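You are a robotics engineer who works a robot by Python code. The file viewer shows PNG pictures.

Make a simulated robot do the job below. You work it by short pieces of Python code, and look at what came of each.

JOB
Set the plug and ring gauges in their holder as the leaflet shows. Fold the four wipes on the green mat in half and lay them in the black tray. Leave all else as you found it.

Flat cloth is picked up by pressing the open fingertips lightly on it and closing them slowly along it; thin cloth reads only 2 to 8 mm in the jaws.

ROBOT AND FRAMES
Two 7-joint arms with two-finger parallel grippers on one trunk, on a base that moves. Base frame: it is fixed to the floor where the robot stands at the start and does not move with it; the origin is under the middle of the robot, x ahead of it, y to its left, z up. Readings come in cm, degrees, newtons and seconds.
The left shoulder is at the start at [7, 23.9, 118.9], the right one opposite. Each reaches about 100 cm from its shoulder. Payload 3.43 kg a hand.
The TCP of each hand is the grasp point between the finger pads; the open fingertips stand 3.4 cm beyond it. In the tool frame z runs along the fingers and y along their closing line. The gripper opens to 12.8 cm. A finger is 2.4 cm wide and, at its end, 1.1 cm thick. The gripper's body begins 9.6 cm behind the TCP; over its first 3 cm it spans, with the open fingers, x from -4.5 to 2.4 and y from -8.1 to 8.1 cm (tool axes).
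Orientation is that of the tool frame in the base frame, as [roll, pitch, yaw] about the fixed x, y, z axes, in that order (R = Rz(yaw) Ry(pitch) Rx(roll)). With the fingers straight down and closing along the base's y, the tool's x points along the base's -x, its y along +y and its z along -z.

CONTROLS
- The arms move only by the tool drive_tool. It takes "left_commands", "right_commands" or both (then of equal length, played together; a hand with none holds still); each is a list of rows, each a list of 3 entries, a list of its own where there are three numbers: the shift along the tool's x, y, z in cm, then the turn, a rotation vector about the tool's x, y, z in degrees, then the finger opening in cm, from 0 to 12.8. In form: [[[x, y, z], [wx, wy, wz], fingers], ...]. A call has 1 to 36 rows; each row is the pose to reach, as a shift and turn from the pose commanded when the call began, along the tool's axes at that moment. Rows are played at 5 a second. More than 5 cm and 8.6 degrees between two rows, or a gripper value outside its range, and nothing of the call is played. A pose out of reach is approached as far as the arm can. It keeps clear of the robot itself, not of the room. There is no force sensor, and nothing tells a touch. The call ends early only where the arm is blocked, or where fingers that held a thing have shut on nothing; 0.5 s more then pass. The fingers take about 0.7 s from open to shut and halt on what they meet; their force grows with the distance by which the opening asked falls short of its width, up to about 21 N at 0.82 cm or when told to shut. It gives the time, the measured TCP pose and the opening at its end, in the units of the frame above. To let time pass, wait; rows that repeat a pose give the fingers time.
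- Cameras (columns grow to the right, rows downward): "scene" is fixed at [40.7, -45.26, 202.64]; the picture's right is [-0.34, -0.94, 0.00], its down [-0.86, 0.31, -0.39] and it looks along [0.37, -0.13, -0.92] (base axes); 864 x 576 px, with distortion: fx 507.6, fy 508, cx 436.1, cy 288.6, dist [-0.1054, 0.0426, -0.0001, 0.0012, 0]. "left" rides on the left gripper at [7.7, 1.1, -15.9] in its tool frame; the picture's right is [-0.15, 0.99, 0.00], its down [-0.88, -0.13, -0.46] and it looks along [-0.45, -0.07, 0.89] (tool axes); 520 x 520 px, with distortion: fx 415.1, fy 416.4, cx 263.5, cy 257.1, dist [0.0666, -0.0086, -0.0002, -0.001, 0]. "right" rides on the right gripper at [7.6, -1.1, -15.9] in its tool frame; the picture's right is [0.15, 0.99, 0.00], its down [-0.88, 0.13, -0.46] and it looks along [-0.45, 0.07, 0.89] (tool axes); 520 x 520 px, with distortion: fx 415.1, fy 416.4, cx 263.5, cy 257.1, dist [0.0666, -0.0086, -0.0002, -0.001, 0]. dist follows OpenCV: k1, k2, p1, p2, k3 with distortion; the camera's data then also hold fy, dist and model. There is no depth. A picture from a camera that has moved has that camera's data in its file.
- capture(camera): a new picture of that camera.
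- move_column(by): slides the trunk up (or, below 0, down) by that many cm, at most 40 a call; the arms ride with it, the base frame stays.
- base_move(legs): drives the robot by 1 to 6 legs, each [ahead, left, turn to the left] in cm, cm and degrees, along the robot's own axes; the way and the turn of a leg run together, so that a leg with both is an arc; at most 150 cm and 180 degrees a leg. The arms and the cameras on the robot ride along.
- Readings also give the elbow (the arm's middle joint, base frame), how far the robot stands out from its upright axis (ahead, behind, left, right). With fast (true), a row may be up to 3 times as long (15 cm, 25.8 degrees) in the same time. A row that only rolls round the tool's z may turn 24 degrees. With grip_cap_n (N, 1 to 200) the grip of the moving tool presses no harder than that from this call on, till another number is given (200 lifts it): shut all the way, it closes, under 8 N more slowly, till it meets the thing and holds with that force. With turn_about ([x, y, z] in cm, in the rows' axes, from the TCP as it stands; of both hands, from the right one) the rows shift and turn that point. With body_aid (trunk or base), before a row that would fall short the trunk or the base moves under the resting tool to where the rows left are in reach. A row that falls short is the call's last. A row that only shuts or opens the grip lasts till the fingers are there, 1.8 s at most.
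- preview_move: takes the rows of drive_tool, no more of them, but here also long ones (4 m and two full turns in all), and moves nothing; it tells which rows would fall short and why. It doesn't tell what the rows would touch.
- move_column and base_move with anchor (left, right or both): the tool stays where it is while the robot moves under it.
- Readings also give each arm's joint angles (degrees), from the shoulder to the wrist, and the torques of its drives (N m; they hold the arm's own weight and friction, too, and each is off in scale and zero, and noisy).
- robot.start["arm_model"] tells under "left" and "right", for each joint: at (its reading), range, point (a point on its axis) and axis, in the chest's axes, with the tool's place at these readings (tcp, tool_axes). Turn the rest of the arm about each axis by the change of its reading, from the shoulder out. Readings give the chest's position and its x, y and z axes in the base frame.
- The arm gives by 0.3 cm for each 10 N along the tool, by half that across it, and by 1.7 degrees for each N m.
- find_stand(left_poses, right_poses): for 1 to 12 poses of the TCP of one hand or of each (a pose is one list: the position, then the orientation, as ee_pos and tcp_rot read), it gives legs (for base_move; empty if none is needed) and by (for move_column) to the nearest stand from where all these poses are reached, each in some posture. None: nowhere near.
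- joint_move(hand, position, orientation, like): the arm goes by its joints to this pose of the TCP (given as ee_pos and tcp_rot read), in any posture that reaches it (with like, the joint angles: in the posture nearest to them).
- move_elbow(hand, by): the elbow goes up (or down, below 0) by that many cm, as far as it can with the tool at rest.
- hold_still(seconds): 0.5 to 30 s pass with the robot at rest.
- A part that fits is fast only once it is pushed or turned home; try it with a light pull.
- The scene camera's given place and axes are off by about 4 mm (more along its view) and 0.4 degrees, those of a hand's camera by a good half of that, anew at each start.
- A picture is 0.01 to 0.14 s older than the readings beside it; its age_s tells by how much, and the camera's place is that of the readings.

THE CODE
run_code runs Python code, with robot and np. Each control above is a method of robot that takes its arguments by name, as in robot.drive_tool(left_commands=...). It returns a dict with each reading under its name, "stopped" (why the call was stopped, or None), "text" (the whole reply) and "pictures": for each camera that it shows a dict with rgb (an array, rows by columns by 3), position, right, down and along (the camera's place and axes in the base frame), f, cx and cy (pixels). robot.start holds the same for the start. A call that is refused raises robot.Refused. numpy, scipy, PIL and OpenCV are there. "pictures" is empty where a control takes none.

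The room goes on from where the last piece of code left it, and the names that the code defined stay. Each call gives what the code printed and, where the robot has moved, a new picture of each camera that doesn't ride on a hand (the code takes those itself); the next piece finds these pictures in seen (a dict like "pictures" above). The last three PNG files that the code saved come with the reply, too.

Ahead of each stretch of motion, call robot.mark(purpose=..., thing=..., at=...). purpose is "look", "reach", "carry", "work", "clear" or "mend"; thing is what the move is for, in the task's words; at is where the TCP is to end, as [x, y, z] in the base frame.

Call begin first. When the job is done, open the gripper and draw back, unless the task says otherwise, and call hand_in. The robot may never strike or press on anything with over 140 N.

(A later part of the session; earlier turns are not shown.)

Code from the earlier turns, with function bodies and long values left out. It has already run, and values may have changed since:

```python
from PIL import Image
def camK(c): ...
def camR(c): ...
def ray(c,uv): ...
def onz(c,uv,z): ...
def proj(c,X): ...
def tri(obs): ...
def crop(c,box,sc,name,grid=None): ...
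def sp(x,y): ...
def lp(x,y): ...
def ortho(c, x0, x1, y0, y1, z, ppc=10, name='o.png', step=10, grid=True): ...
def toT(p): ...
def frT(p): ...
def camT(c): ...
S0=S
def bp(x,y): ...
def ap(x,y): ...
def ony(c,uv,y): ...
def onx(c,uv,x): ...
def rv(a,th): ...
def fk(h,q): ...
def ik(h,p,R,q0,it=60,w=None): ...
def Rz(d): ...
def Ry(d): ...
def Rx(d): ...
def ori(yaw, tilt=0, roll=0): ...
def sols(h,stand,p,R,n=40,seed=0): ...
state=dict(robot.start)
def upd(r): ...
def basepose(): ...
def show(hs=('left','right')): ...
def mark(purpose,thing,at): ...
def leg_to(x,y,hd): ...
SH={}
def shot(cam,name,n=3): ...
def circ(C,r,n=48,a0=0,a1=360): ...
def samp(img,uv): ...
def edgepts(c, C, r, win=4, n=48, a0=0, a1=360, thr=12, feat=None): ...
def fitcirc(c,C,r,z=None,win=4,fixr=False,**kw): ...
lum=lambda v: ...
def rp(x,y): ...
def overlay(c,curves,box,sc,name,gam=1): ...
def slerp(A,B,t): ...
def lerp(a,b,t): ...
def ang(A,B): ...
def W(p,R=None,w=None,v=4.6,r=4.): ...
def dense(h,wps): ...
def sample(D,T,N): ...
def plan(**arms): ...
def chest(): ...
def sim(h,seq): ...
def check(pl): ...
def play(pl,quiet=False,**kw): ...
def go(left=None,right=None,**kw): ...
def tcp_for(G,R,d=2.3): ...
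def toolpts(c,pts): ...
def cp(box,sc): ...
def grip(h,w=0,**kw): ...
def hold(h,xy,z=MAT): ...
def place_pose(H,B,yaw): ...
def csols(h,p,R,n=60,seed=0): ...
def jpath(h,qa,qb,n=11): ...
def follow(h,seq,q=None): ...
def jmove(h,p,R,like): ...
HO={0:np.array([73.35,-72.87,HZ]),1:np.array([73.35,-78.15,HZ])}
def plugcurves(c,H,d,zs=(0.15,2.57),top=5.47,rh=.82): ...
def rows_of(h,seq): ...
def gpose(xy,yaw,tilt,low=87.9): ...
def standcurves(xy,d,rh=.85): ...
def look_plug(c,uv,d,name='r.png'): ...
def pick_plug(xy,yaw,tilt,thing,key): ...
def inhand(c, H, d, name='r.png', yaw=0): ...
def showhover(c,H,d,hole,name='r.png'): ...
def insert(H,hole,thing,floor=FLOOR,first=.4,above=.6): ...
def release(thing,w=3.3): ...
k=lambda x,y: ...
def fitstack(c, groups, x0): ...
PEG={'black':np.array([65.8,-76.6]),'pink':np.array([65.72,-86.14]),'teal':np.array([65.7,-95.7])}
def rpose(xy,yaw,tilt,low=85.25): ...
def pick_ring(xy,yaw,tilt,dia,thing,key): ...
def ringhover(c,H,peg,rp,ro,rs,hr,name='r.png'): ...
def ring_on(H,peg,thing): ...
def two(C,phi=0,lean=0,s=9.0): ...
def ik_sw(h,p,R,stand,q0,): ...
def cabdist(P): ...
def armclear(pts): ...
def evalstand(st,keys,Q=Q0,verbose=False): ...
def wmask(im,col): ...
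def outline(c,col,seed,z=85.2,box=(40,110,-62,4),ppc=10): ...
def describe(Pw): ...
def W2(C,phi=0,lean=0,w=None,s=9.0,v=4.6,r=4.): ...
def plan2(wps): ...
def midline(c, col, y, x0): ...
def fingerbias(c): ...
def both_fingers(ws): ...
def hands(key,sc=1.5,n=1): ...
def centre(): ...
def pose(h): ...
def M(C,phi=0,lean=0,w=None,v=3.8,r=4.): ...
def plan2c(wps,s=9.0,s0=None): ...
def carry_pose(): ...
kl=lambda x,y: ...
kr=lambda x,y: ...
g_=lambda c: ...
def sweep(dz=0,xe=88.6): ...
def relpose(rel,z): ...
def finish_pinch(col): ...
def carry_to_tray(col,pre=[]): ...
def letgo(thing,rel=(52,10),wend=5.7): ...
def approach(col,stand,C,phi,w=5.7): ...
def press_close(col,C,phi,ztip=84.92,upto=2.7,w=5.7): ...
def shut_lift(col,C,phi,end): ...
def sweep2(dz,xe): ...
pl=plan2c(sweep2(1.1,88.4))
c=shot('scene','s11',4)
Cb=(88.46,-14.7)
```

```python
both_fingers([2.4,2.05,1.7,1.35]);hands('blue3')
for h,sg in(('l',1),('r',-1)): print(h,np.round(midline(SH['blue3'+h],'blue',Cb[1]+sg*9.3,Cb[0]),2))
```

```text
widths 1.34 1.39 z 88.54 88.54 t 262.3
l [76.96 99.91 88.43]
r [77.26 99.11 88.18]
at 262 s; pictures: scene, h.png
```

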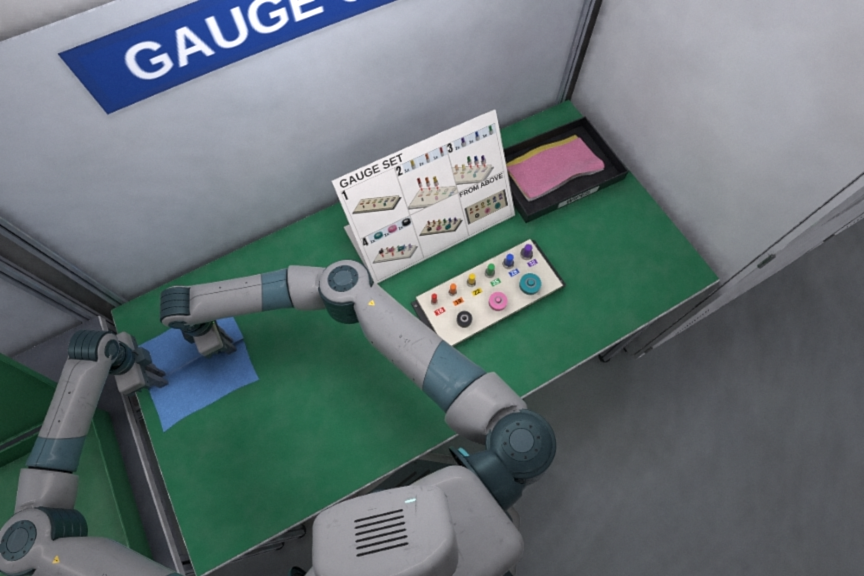

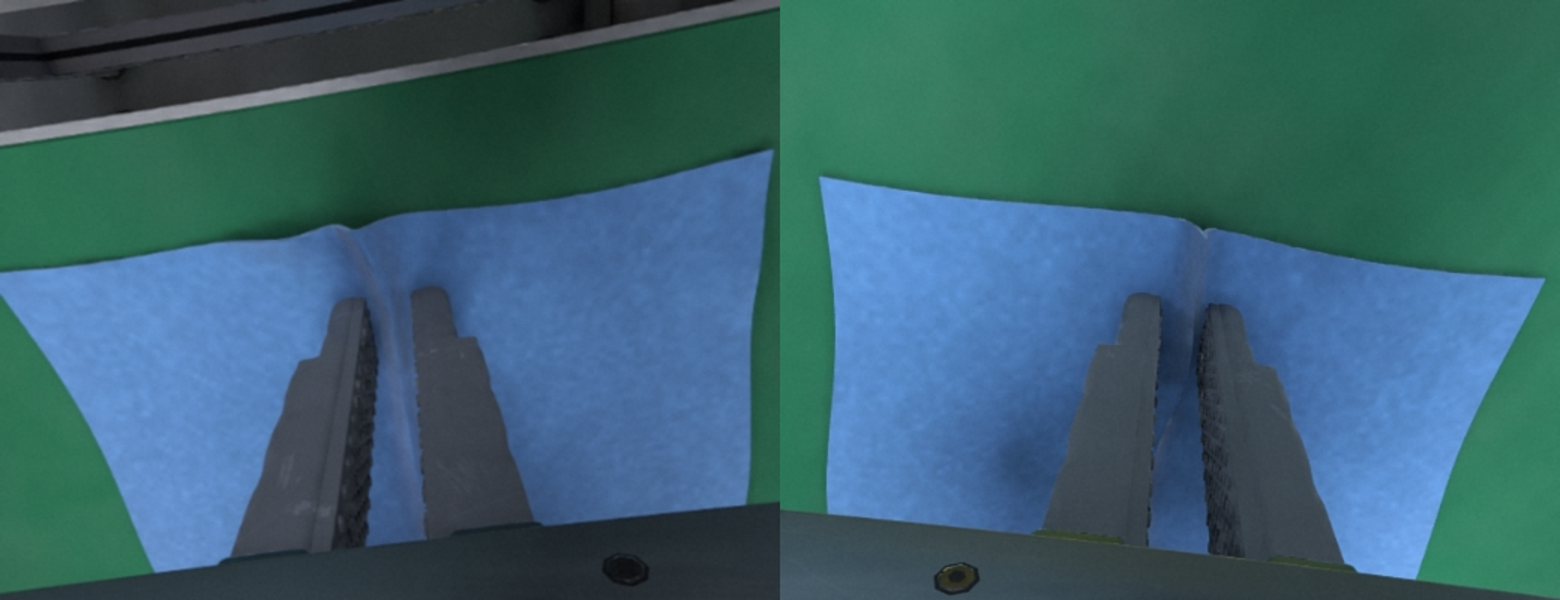

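```python
both_fingers([.9,0])
mark('work','blue wipe',two((86,-18,105.5),0,5)['right'][0])
pl=plan2c([M((Cb[0],Cb[1],88),-.4,0,0,v=1.0)]);play(pl,quiet=True)
print(state['left_gripper_width'],state['right_gripper_width']);hands('blue3b')
if min(state['left_gripper_width'],state['right_gripper_width'])>.15 and not state['stopped']:
    pl=plan2c([M((Cb[0]-.5,Cb[1]-.5,100),0,3,0,v=3,r=3),M((86,-18,105.5),3,5,0,v=3)])
    if check(pl): play(pl);hands('blue4')
```

```text
widths 0.26 0.26 z 88.54 88.55 t 267.9
0.26 0.26
left rows 8 ikerr 0.01 q [  99.   40.  -82.   90.   93. -100.  -44.] elbow end [ 57.  11. 124.] min [ 57.  10. 116.] max [ 58.  11. 124.] wrist [ 83.  -9. 132.]
right rows 8 ikerr 0.01 q [  97.    2.  -79.   73.   89. -102.  -14.] elbow end [ 75. -59. 125.] min [ 74. -59. 115.] max [ 75. -54. 125.] wrist [ 84. -27. 132.]
every row is in reach
left [ 85.25  -9.12 108.81] yaw,tilt,roll [-87.1  -0.3   5.1] w 0.26 elbow [ 56.85  10.73 124.4 ] q [99.3, 41.0, -82.3, 91.4, 93.2, -100.1, -44.0]
right [ 86.05 -27.09 108.85] yaw,tilt,roll [93.  -0.  -5.4] w 0.26 elbow [ 74.91 -59.4  125.1 ] q [98.1, 2.1, -79.4, 74.1, 89.3, -101.3, -13.0]
chest [ 23.51 -43.72 118.42] 7.760827897321564 t 271.4
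at 271 s; pictures: scene, h.png
```

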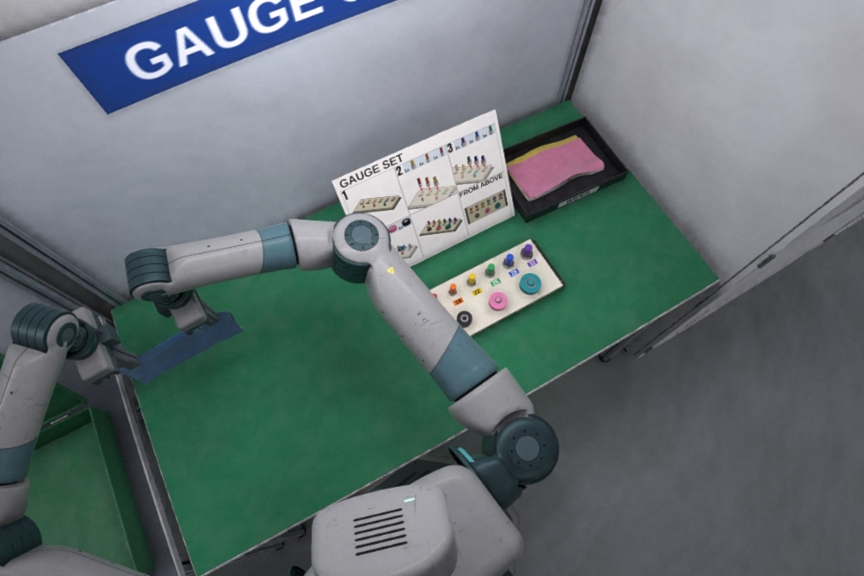

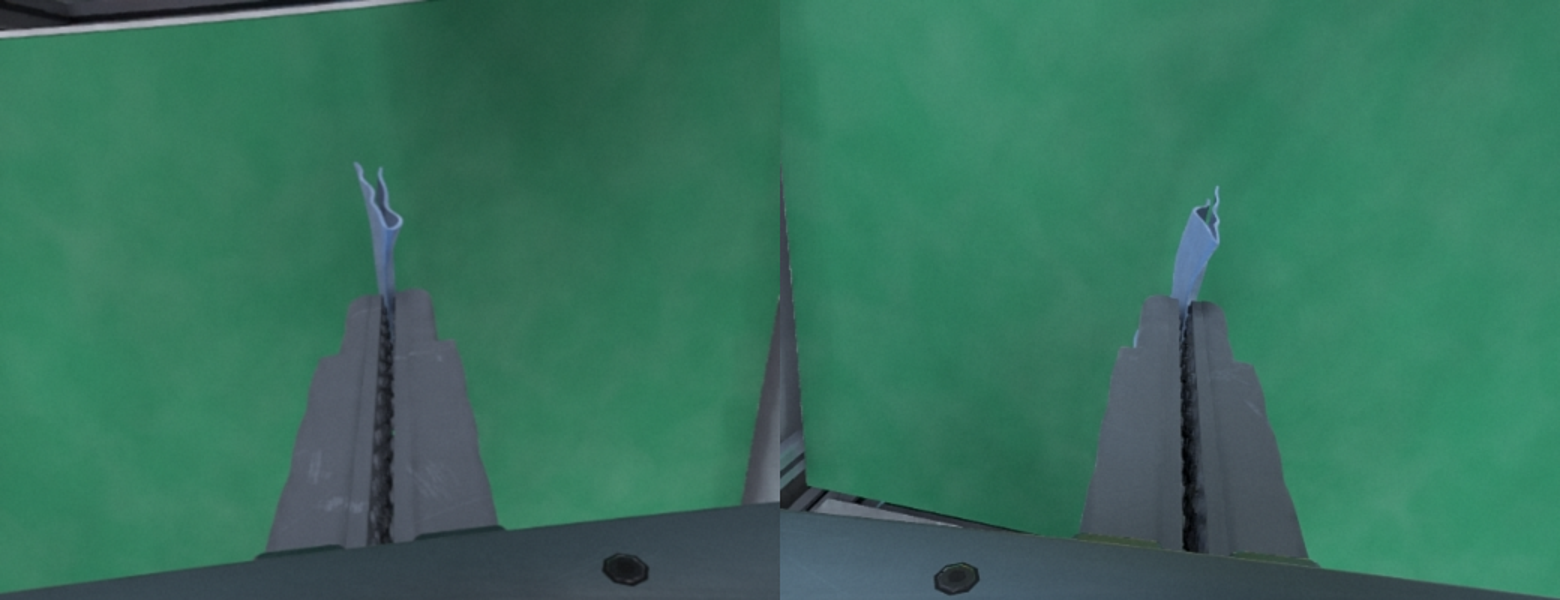

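```python
carry_to_tray('blue')
```

```text
left rows 8 ikerr 0.02 q [103.  23. -83. 117.  92. -99.  14.] elbow end [ 64.  -0. 128.] min [ 57.  -0. 124.] max [ 64.  11. 128.] wrist [ 69. -33. 132.]
right rows 8 ikerr 0.02 q [ 96.  35. -75. 118.  89. -99. -18.] elbow end [ 72. -83. 123.] min [ 72. -83. 123.] max [ 76. -60. 125.] wrist [ 74. -51. 132.]
every row is in reach
(array([ 24.25, -73.49, 118.52]), np.float64(-30.171568167832742)) [  69.85 -103.97  105.98] 0.26 0.26
left rows 15 ikerr 0.00 q [  96.   -1. -108.   56.   46.  -77.    6.] elbow end [ 77. -81. 122.] min [ 77. -81. 122.] max [ 83. -65. 128.] wrist [  84. -113.  116.]
right rows 15 ikerr 0.02 q [ 81.  16. -68.  46.  71. -39. -92.] elbow end [  49. -126.  113.] min [  36. -137.  113.] max [  49. -126.  123.] wrist [  83. -131.  116.]
every row is in reach
left [ 103.62 -114.08  103.64] yaw,tilt,roll [-92.6   0.1  58. ] w 0.26 elbow [ 77.38 -79.83 122.3 ] q [96.3, 0.2, -107.3, 58.1, 45.1, -78.1, 6.1]
right [ 102.76 -132.13  103.6 ] yaw,tilt,roll [ 87.6  -0.1 -57.9] w 0.26 elbow [  48.92 -126.49  112.8 ] q [80.4, 17.0, -66.9, 48.2, 69.1, -40.4, -90.0]
chest [ 24.42 -73.51 118.49] -30.135375519936677 t 282.4
at 282 s; pictures: scene, h.png
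```

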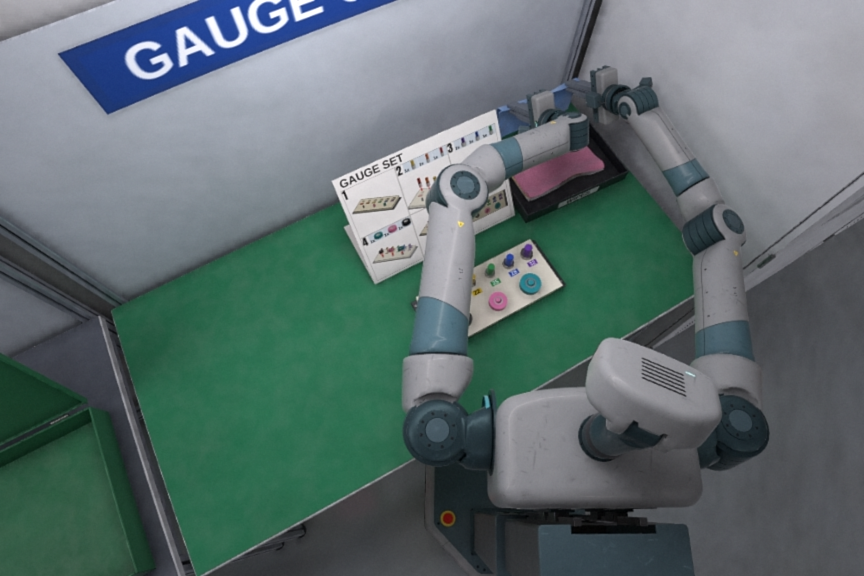

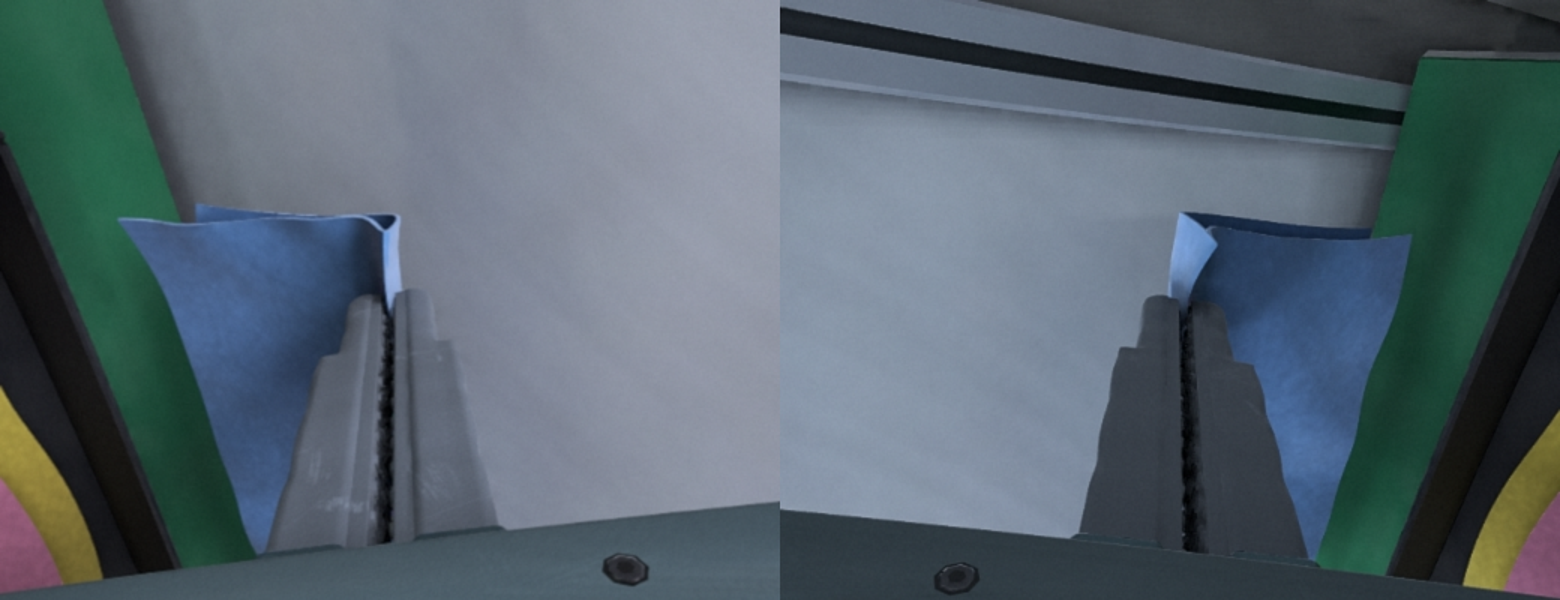

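```python
pl=plan2c(sweep2(1.6,88.4))
if check(pl):
    play(pl);hands('blue6',n=3)
```

```text
left rows 16 ikerr 0.02 q [  89.    0. -101.   74.   57.  -87.   15.] elbow end [ 78. -80. 117.] min [ 77. -81. 117.] max [ 78. -80. 121.] wrist [  73. -113.  111.]
right rows 16 ikerr 0.02 q [ 74.  34. -74.  77.  67. -60. -75.] elbow end [  39. -134.  109.] min [  39. -134.  109.] max [  50. -126.  112.] wrist [  73. -131.  111.]
every row is in reach
left [  86.81 -113.55   91.3 ] yaw,tilt,roll [-92.4  -0.2  35. ] w 0.26 elbow [ 77.69 -79.78 117.4 ] q [89.4, 0.6, -101.5, 74.6, 58.1, -87.4, 15.8]
right [  86.01 -131.41   91.27] yaw,tilt,roll [ 87.4   0.3 -35. ] w 0.26 elbow [  38.42 -134.06  109.9 ] q [75.4, 34.2, -75.6, 77.7, 67.6, -59.1, -73.6]
chest [ 24.32 -73.55 118.43] -30.140715870107407 t 286.6
at 287 s; pictures: scene, h.png
```

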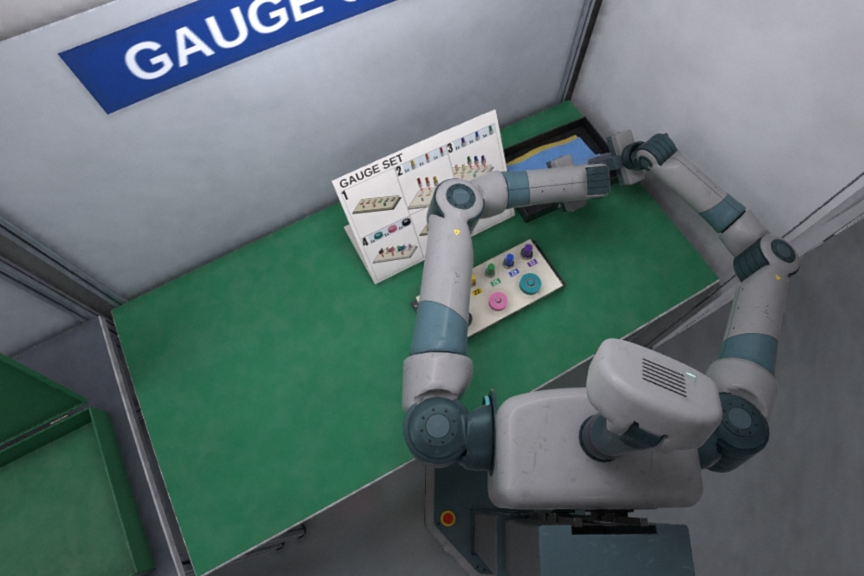

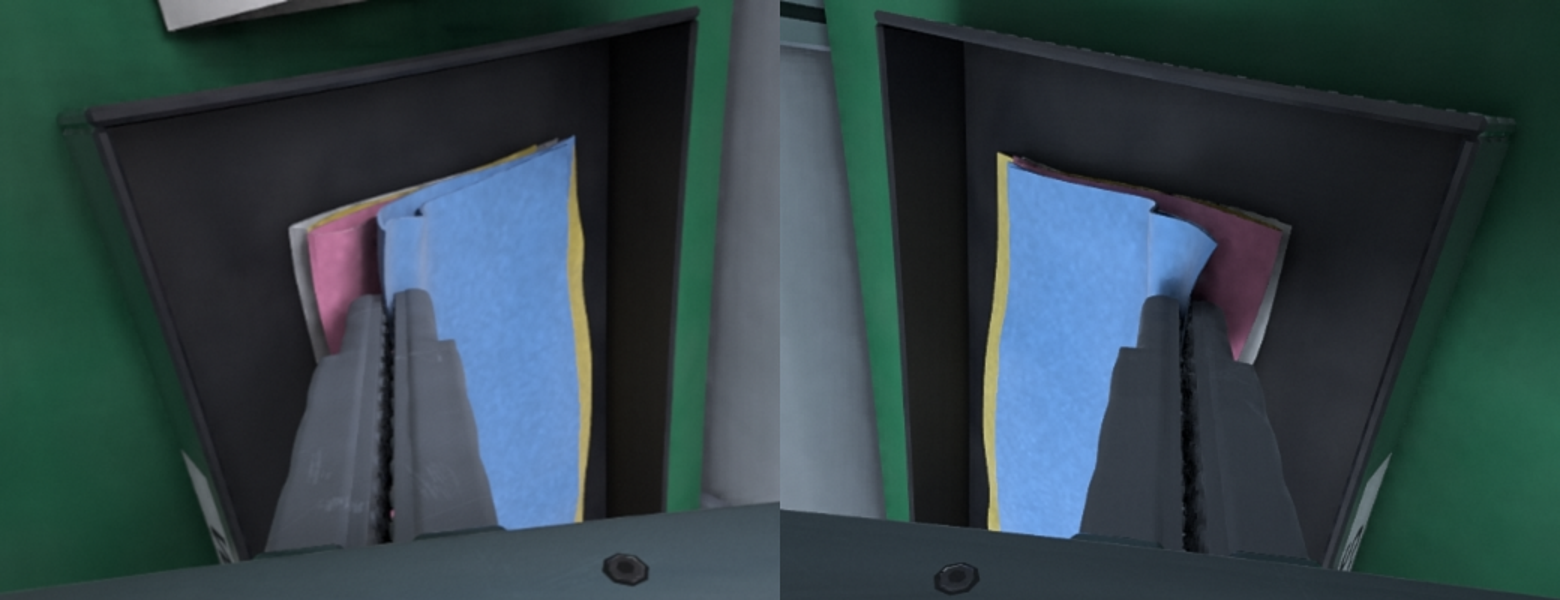

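```python
letgo('blue wipe',rel=(45,12),wend=12.8);show()
c=shot('scene','s12',5);ortho(c,76,110,-145,-100,86.6,ppc=24,step=5);hands('end',n=3)
```

```text
widths 2.14 2.24 z 91.28 91.23 t 287.2
left rows 17 ikerr 0.02 q [ 97.  48. -80. 134.  99. -97.  -4.] elbow end [ 84. -46. 123.] min [ 78. -80. 118.] max [ 85. -46. 124.] wrist [ 71. -77. 128.]
right rows 17 ikerr 0.02 q [  92.   12.  -76.  118.   94. -103.   17.] elbow end [  52. -124.  121.] min [  37. -136.  110.] max [  52. -124.  121.] wrist [ 62. -92. 128.]
every row is in reach
left [ 73.16 -77.57 104.2 ] yaw,tilt,roll [-119.9    0.2    5.5] w 12.8 elbow [ 83.31 -45.23 123.  ] q [97.4, 48.6, -80.6, 134.7, 98.4, -96.6, -3.1]
right [ 64.26 -93.07 104.13] yaw,tilt,roll [59.8 -0.4 -5.2] w 12.8 elbow [  51.5  -123.56  123.9 ] q [96.6, 12.2, -81.2, 118.5, 95.5, -97.7, 16.8]
chest [ 24.35 -73.25 118.43] -30.135375519936677 t 292.0
at 292 s; pictures: scene, o.png, h.png
```

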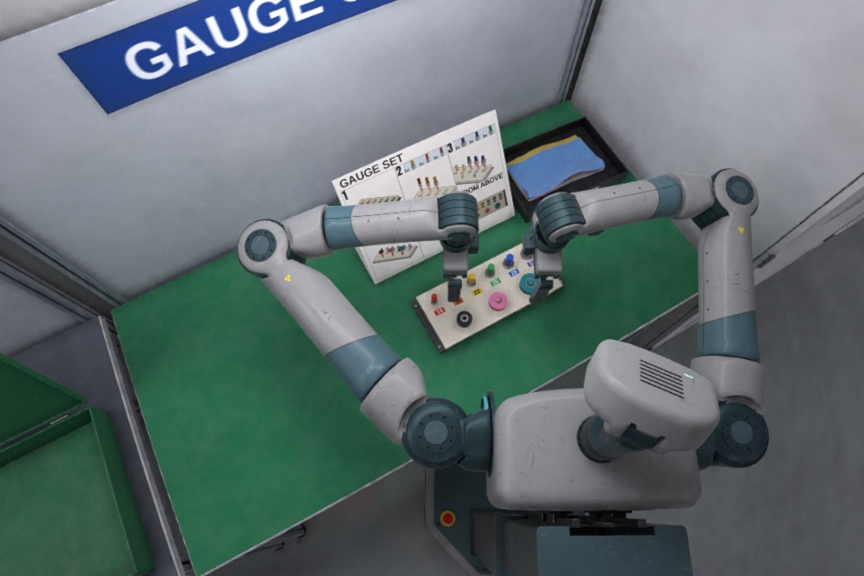

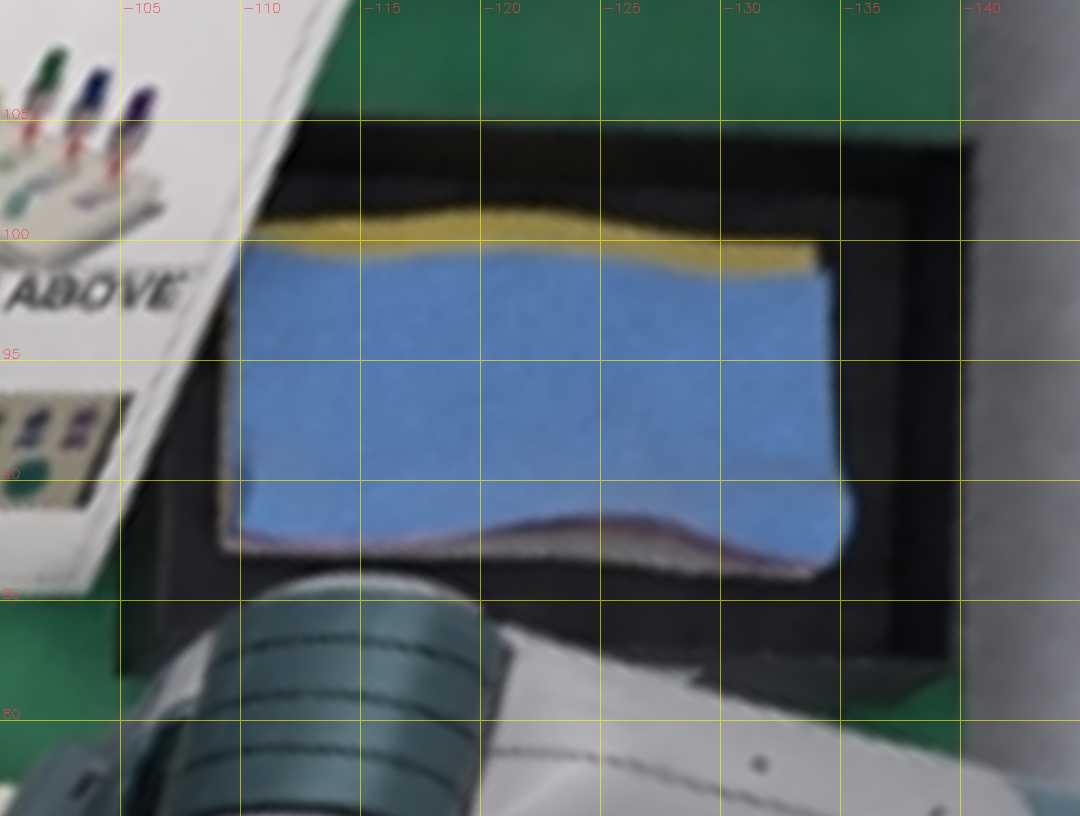

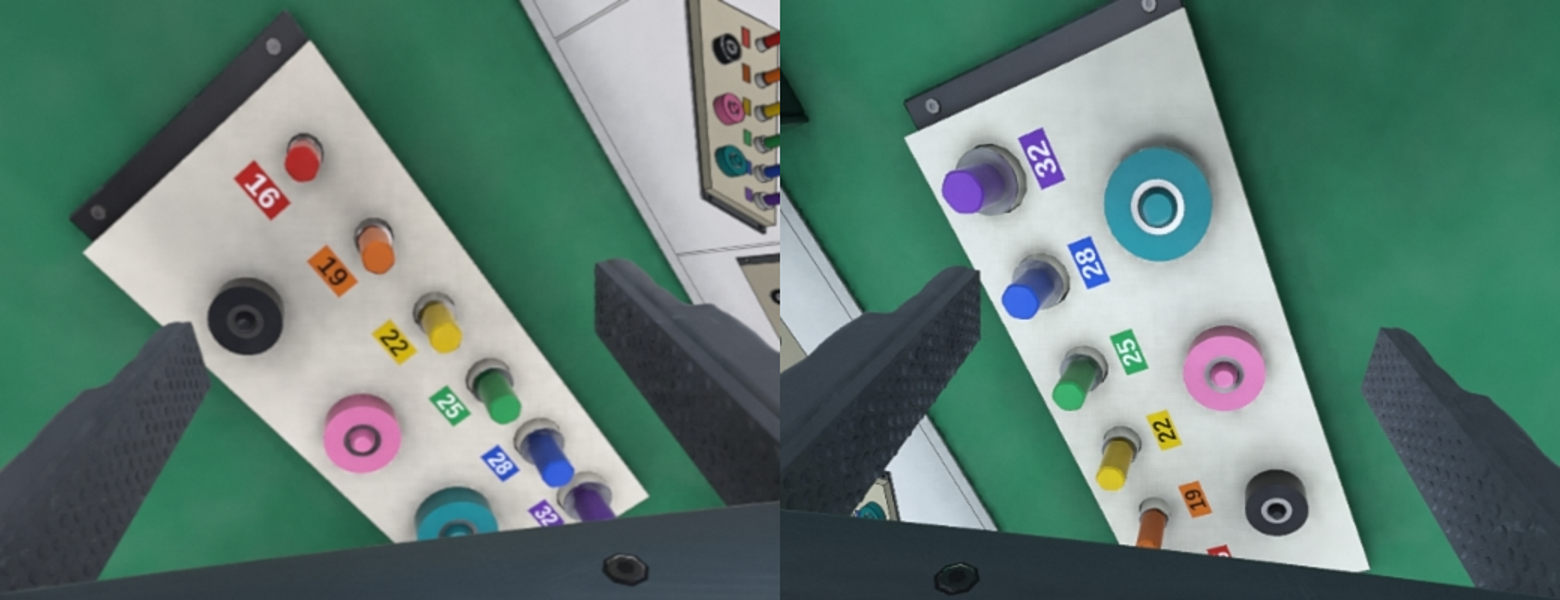

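```python
ims=[]
for n in('endl','endr'):
    c=SH[n];cur=[circ((HO[i][0],HO[i][1],91.2),.8,20) for i in range(6)]+[circ((*PEG[k_],88.9),r,40) for k_,r in(('black',1.9),('pink',2.27),('teal',2.66))]
    ims.append(overlay(c,cur,(60,60,430,380),2.2,'t.png'))
Image.fromarray(np.hstack(ims)).save('h.png')
a=S0['rgb'][90:300,320:650].astype(float);b=SH['s12']['rgb'][90:300,320:650].astype(float)
Image.fromarray(((a+b)/2).astype('u1')).resize((1320,840),Image.BICUBIC).save('a.png')
```

```text
at 292 s; pictures: t.png, h.png, a.png
```

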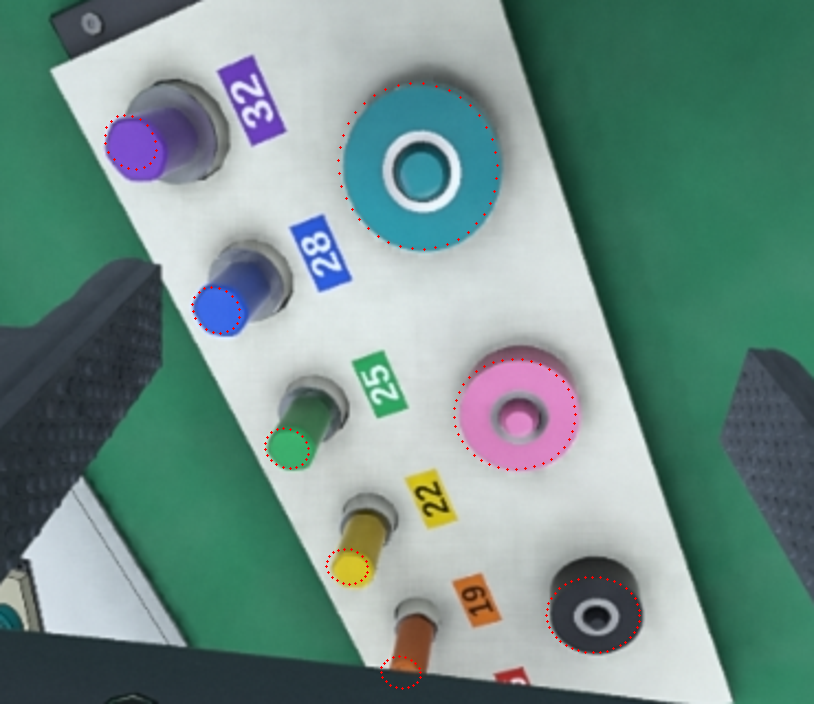

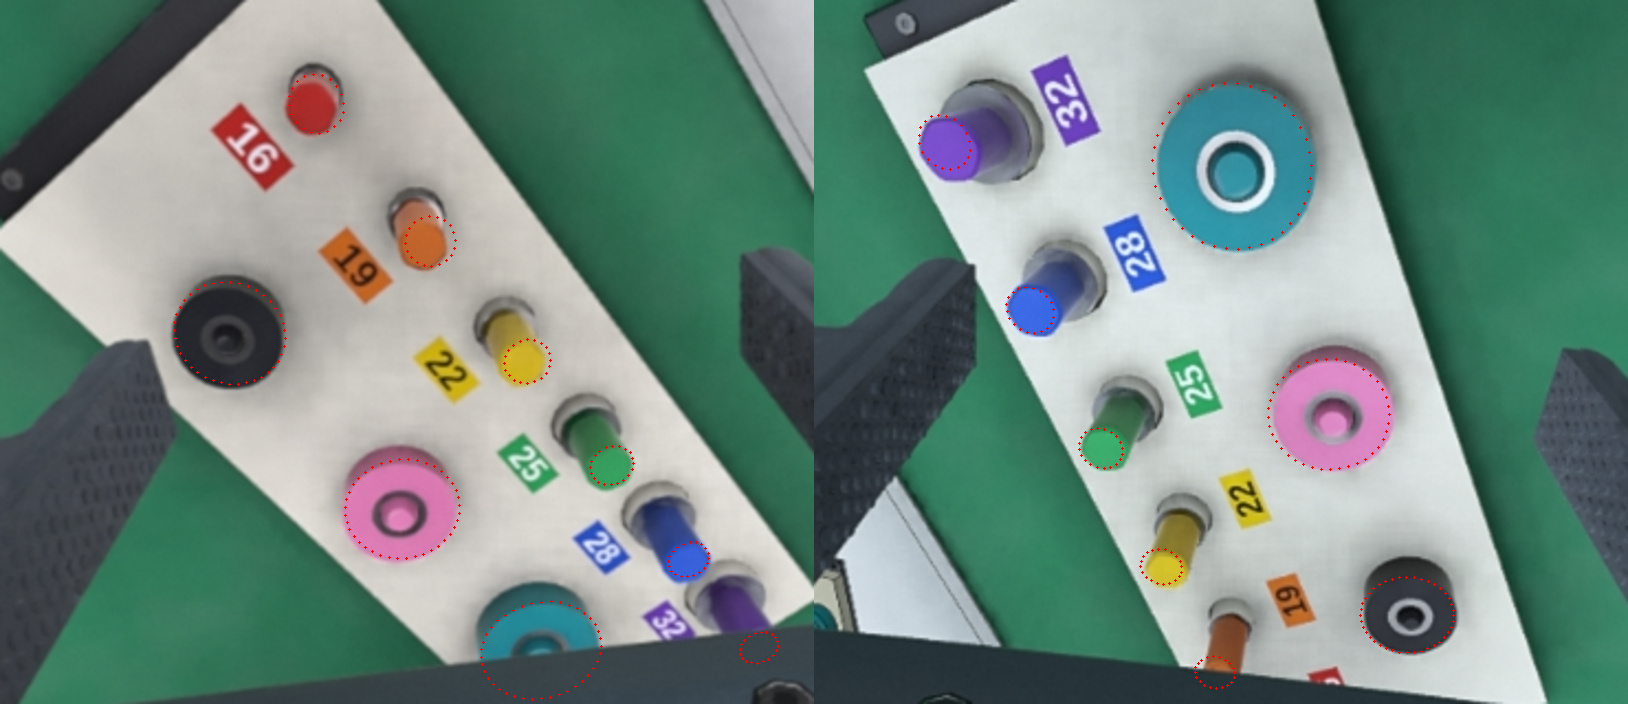

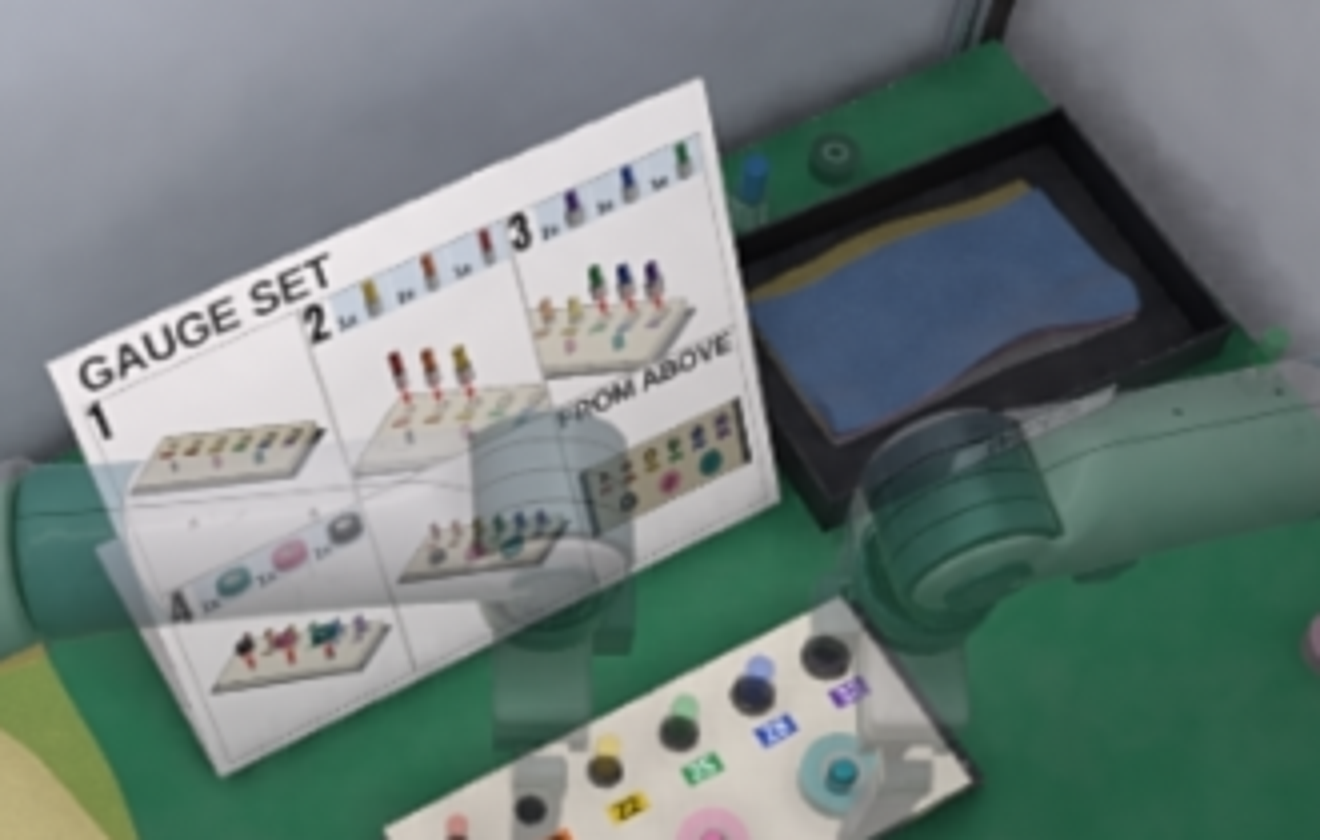

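Request:
hand_in()

```text
Handed in.
```

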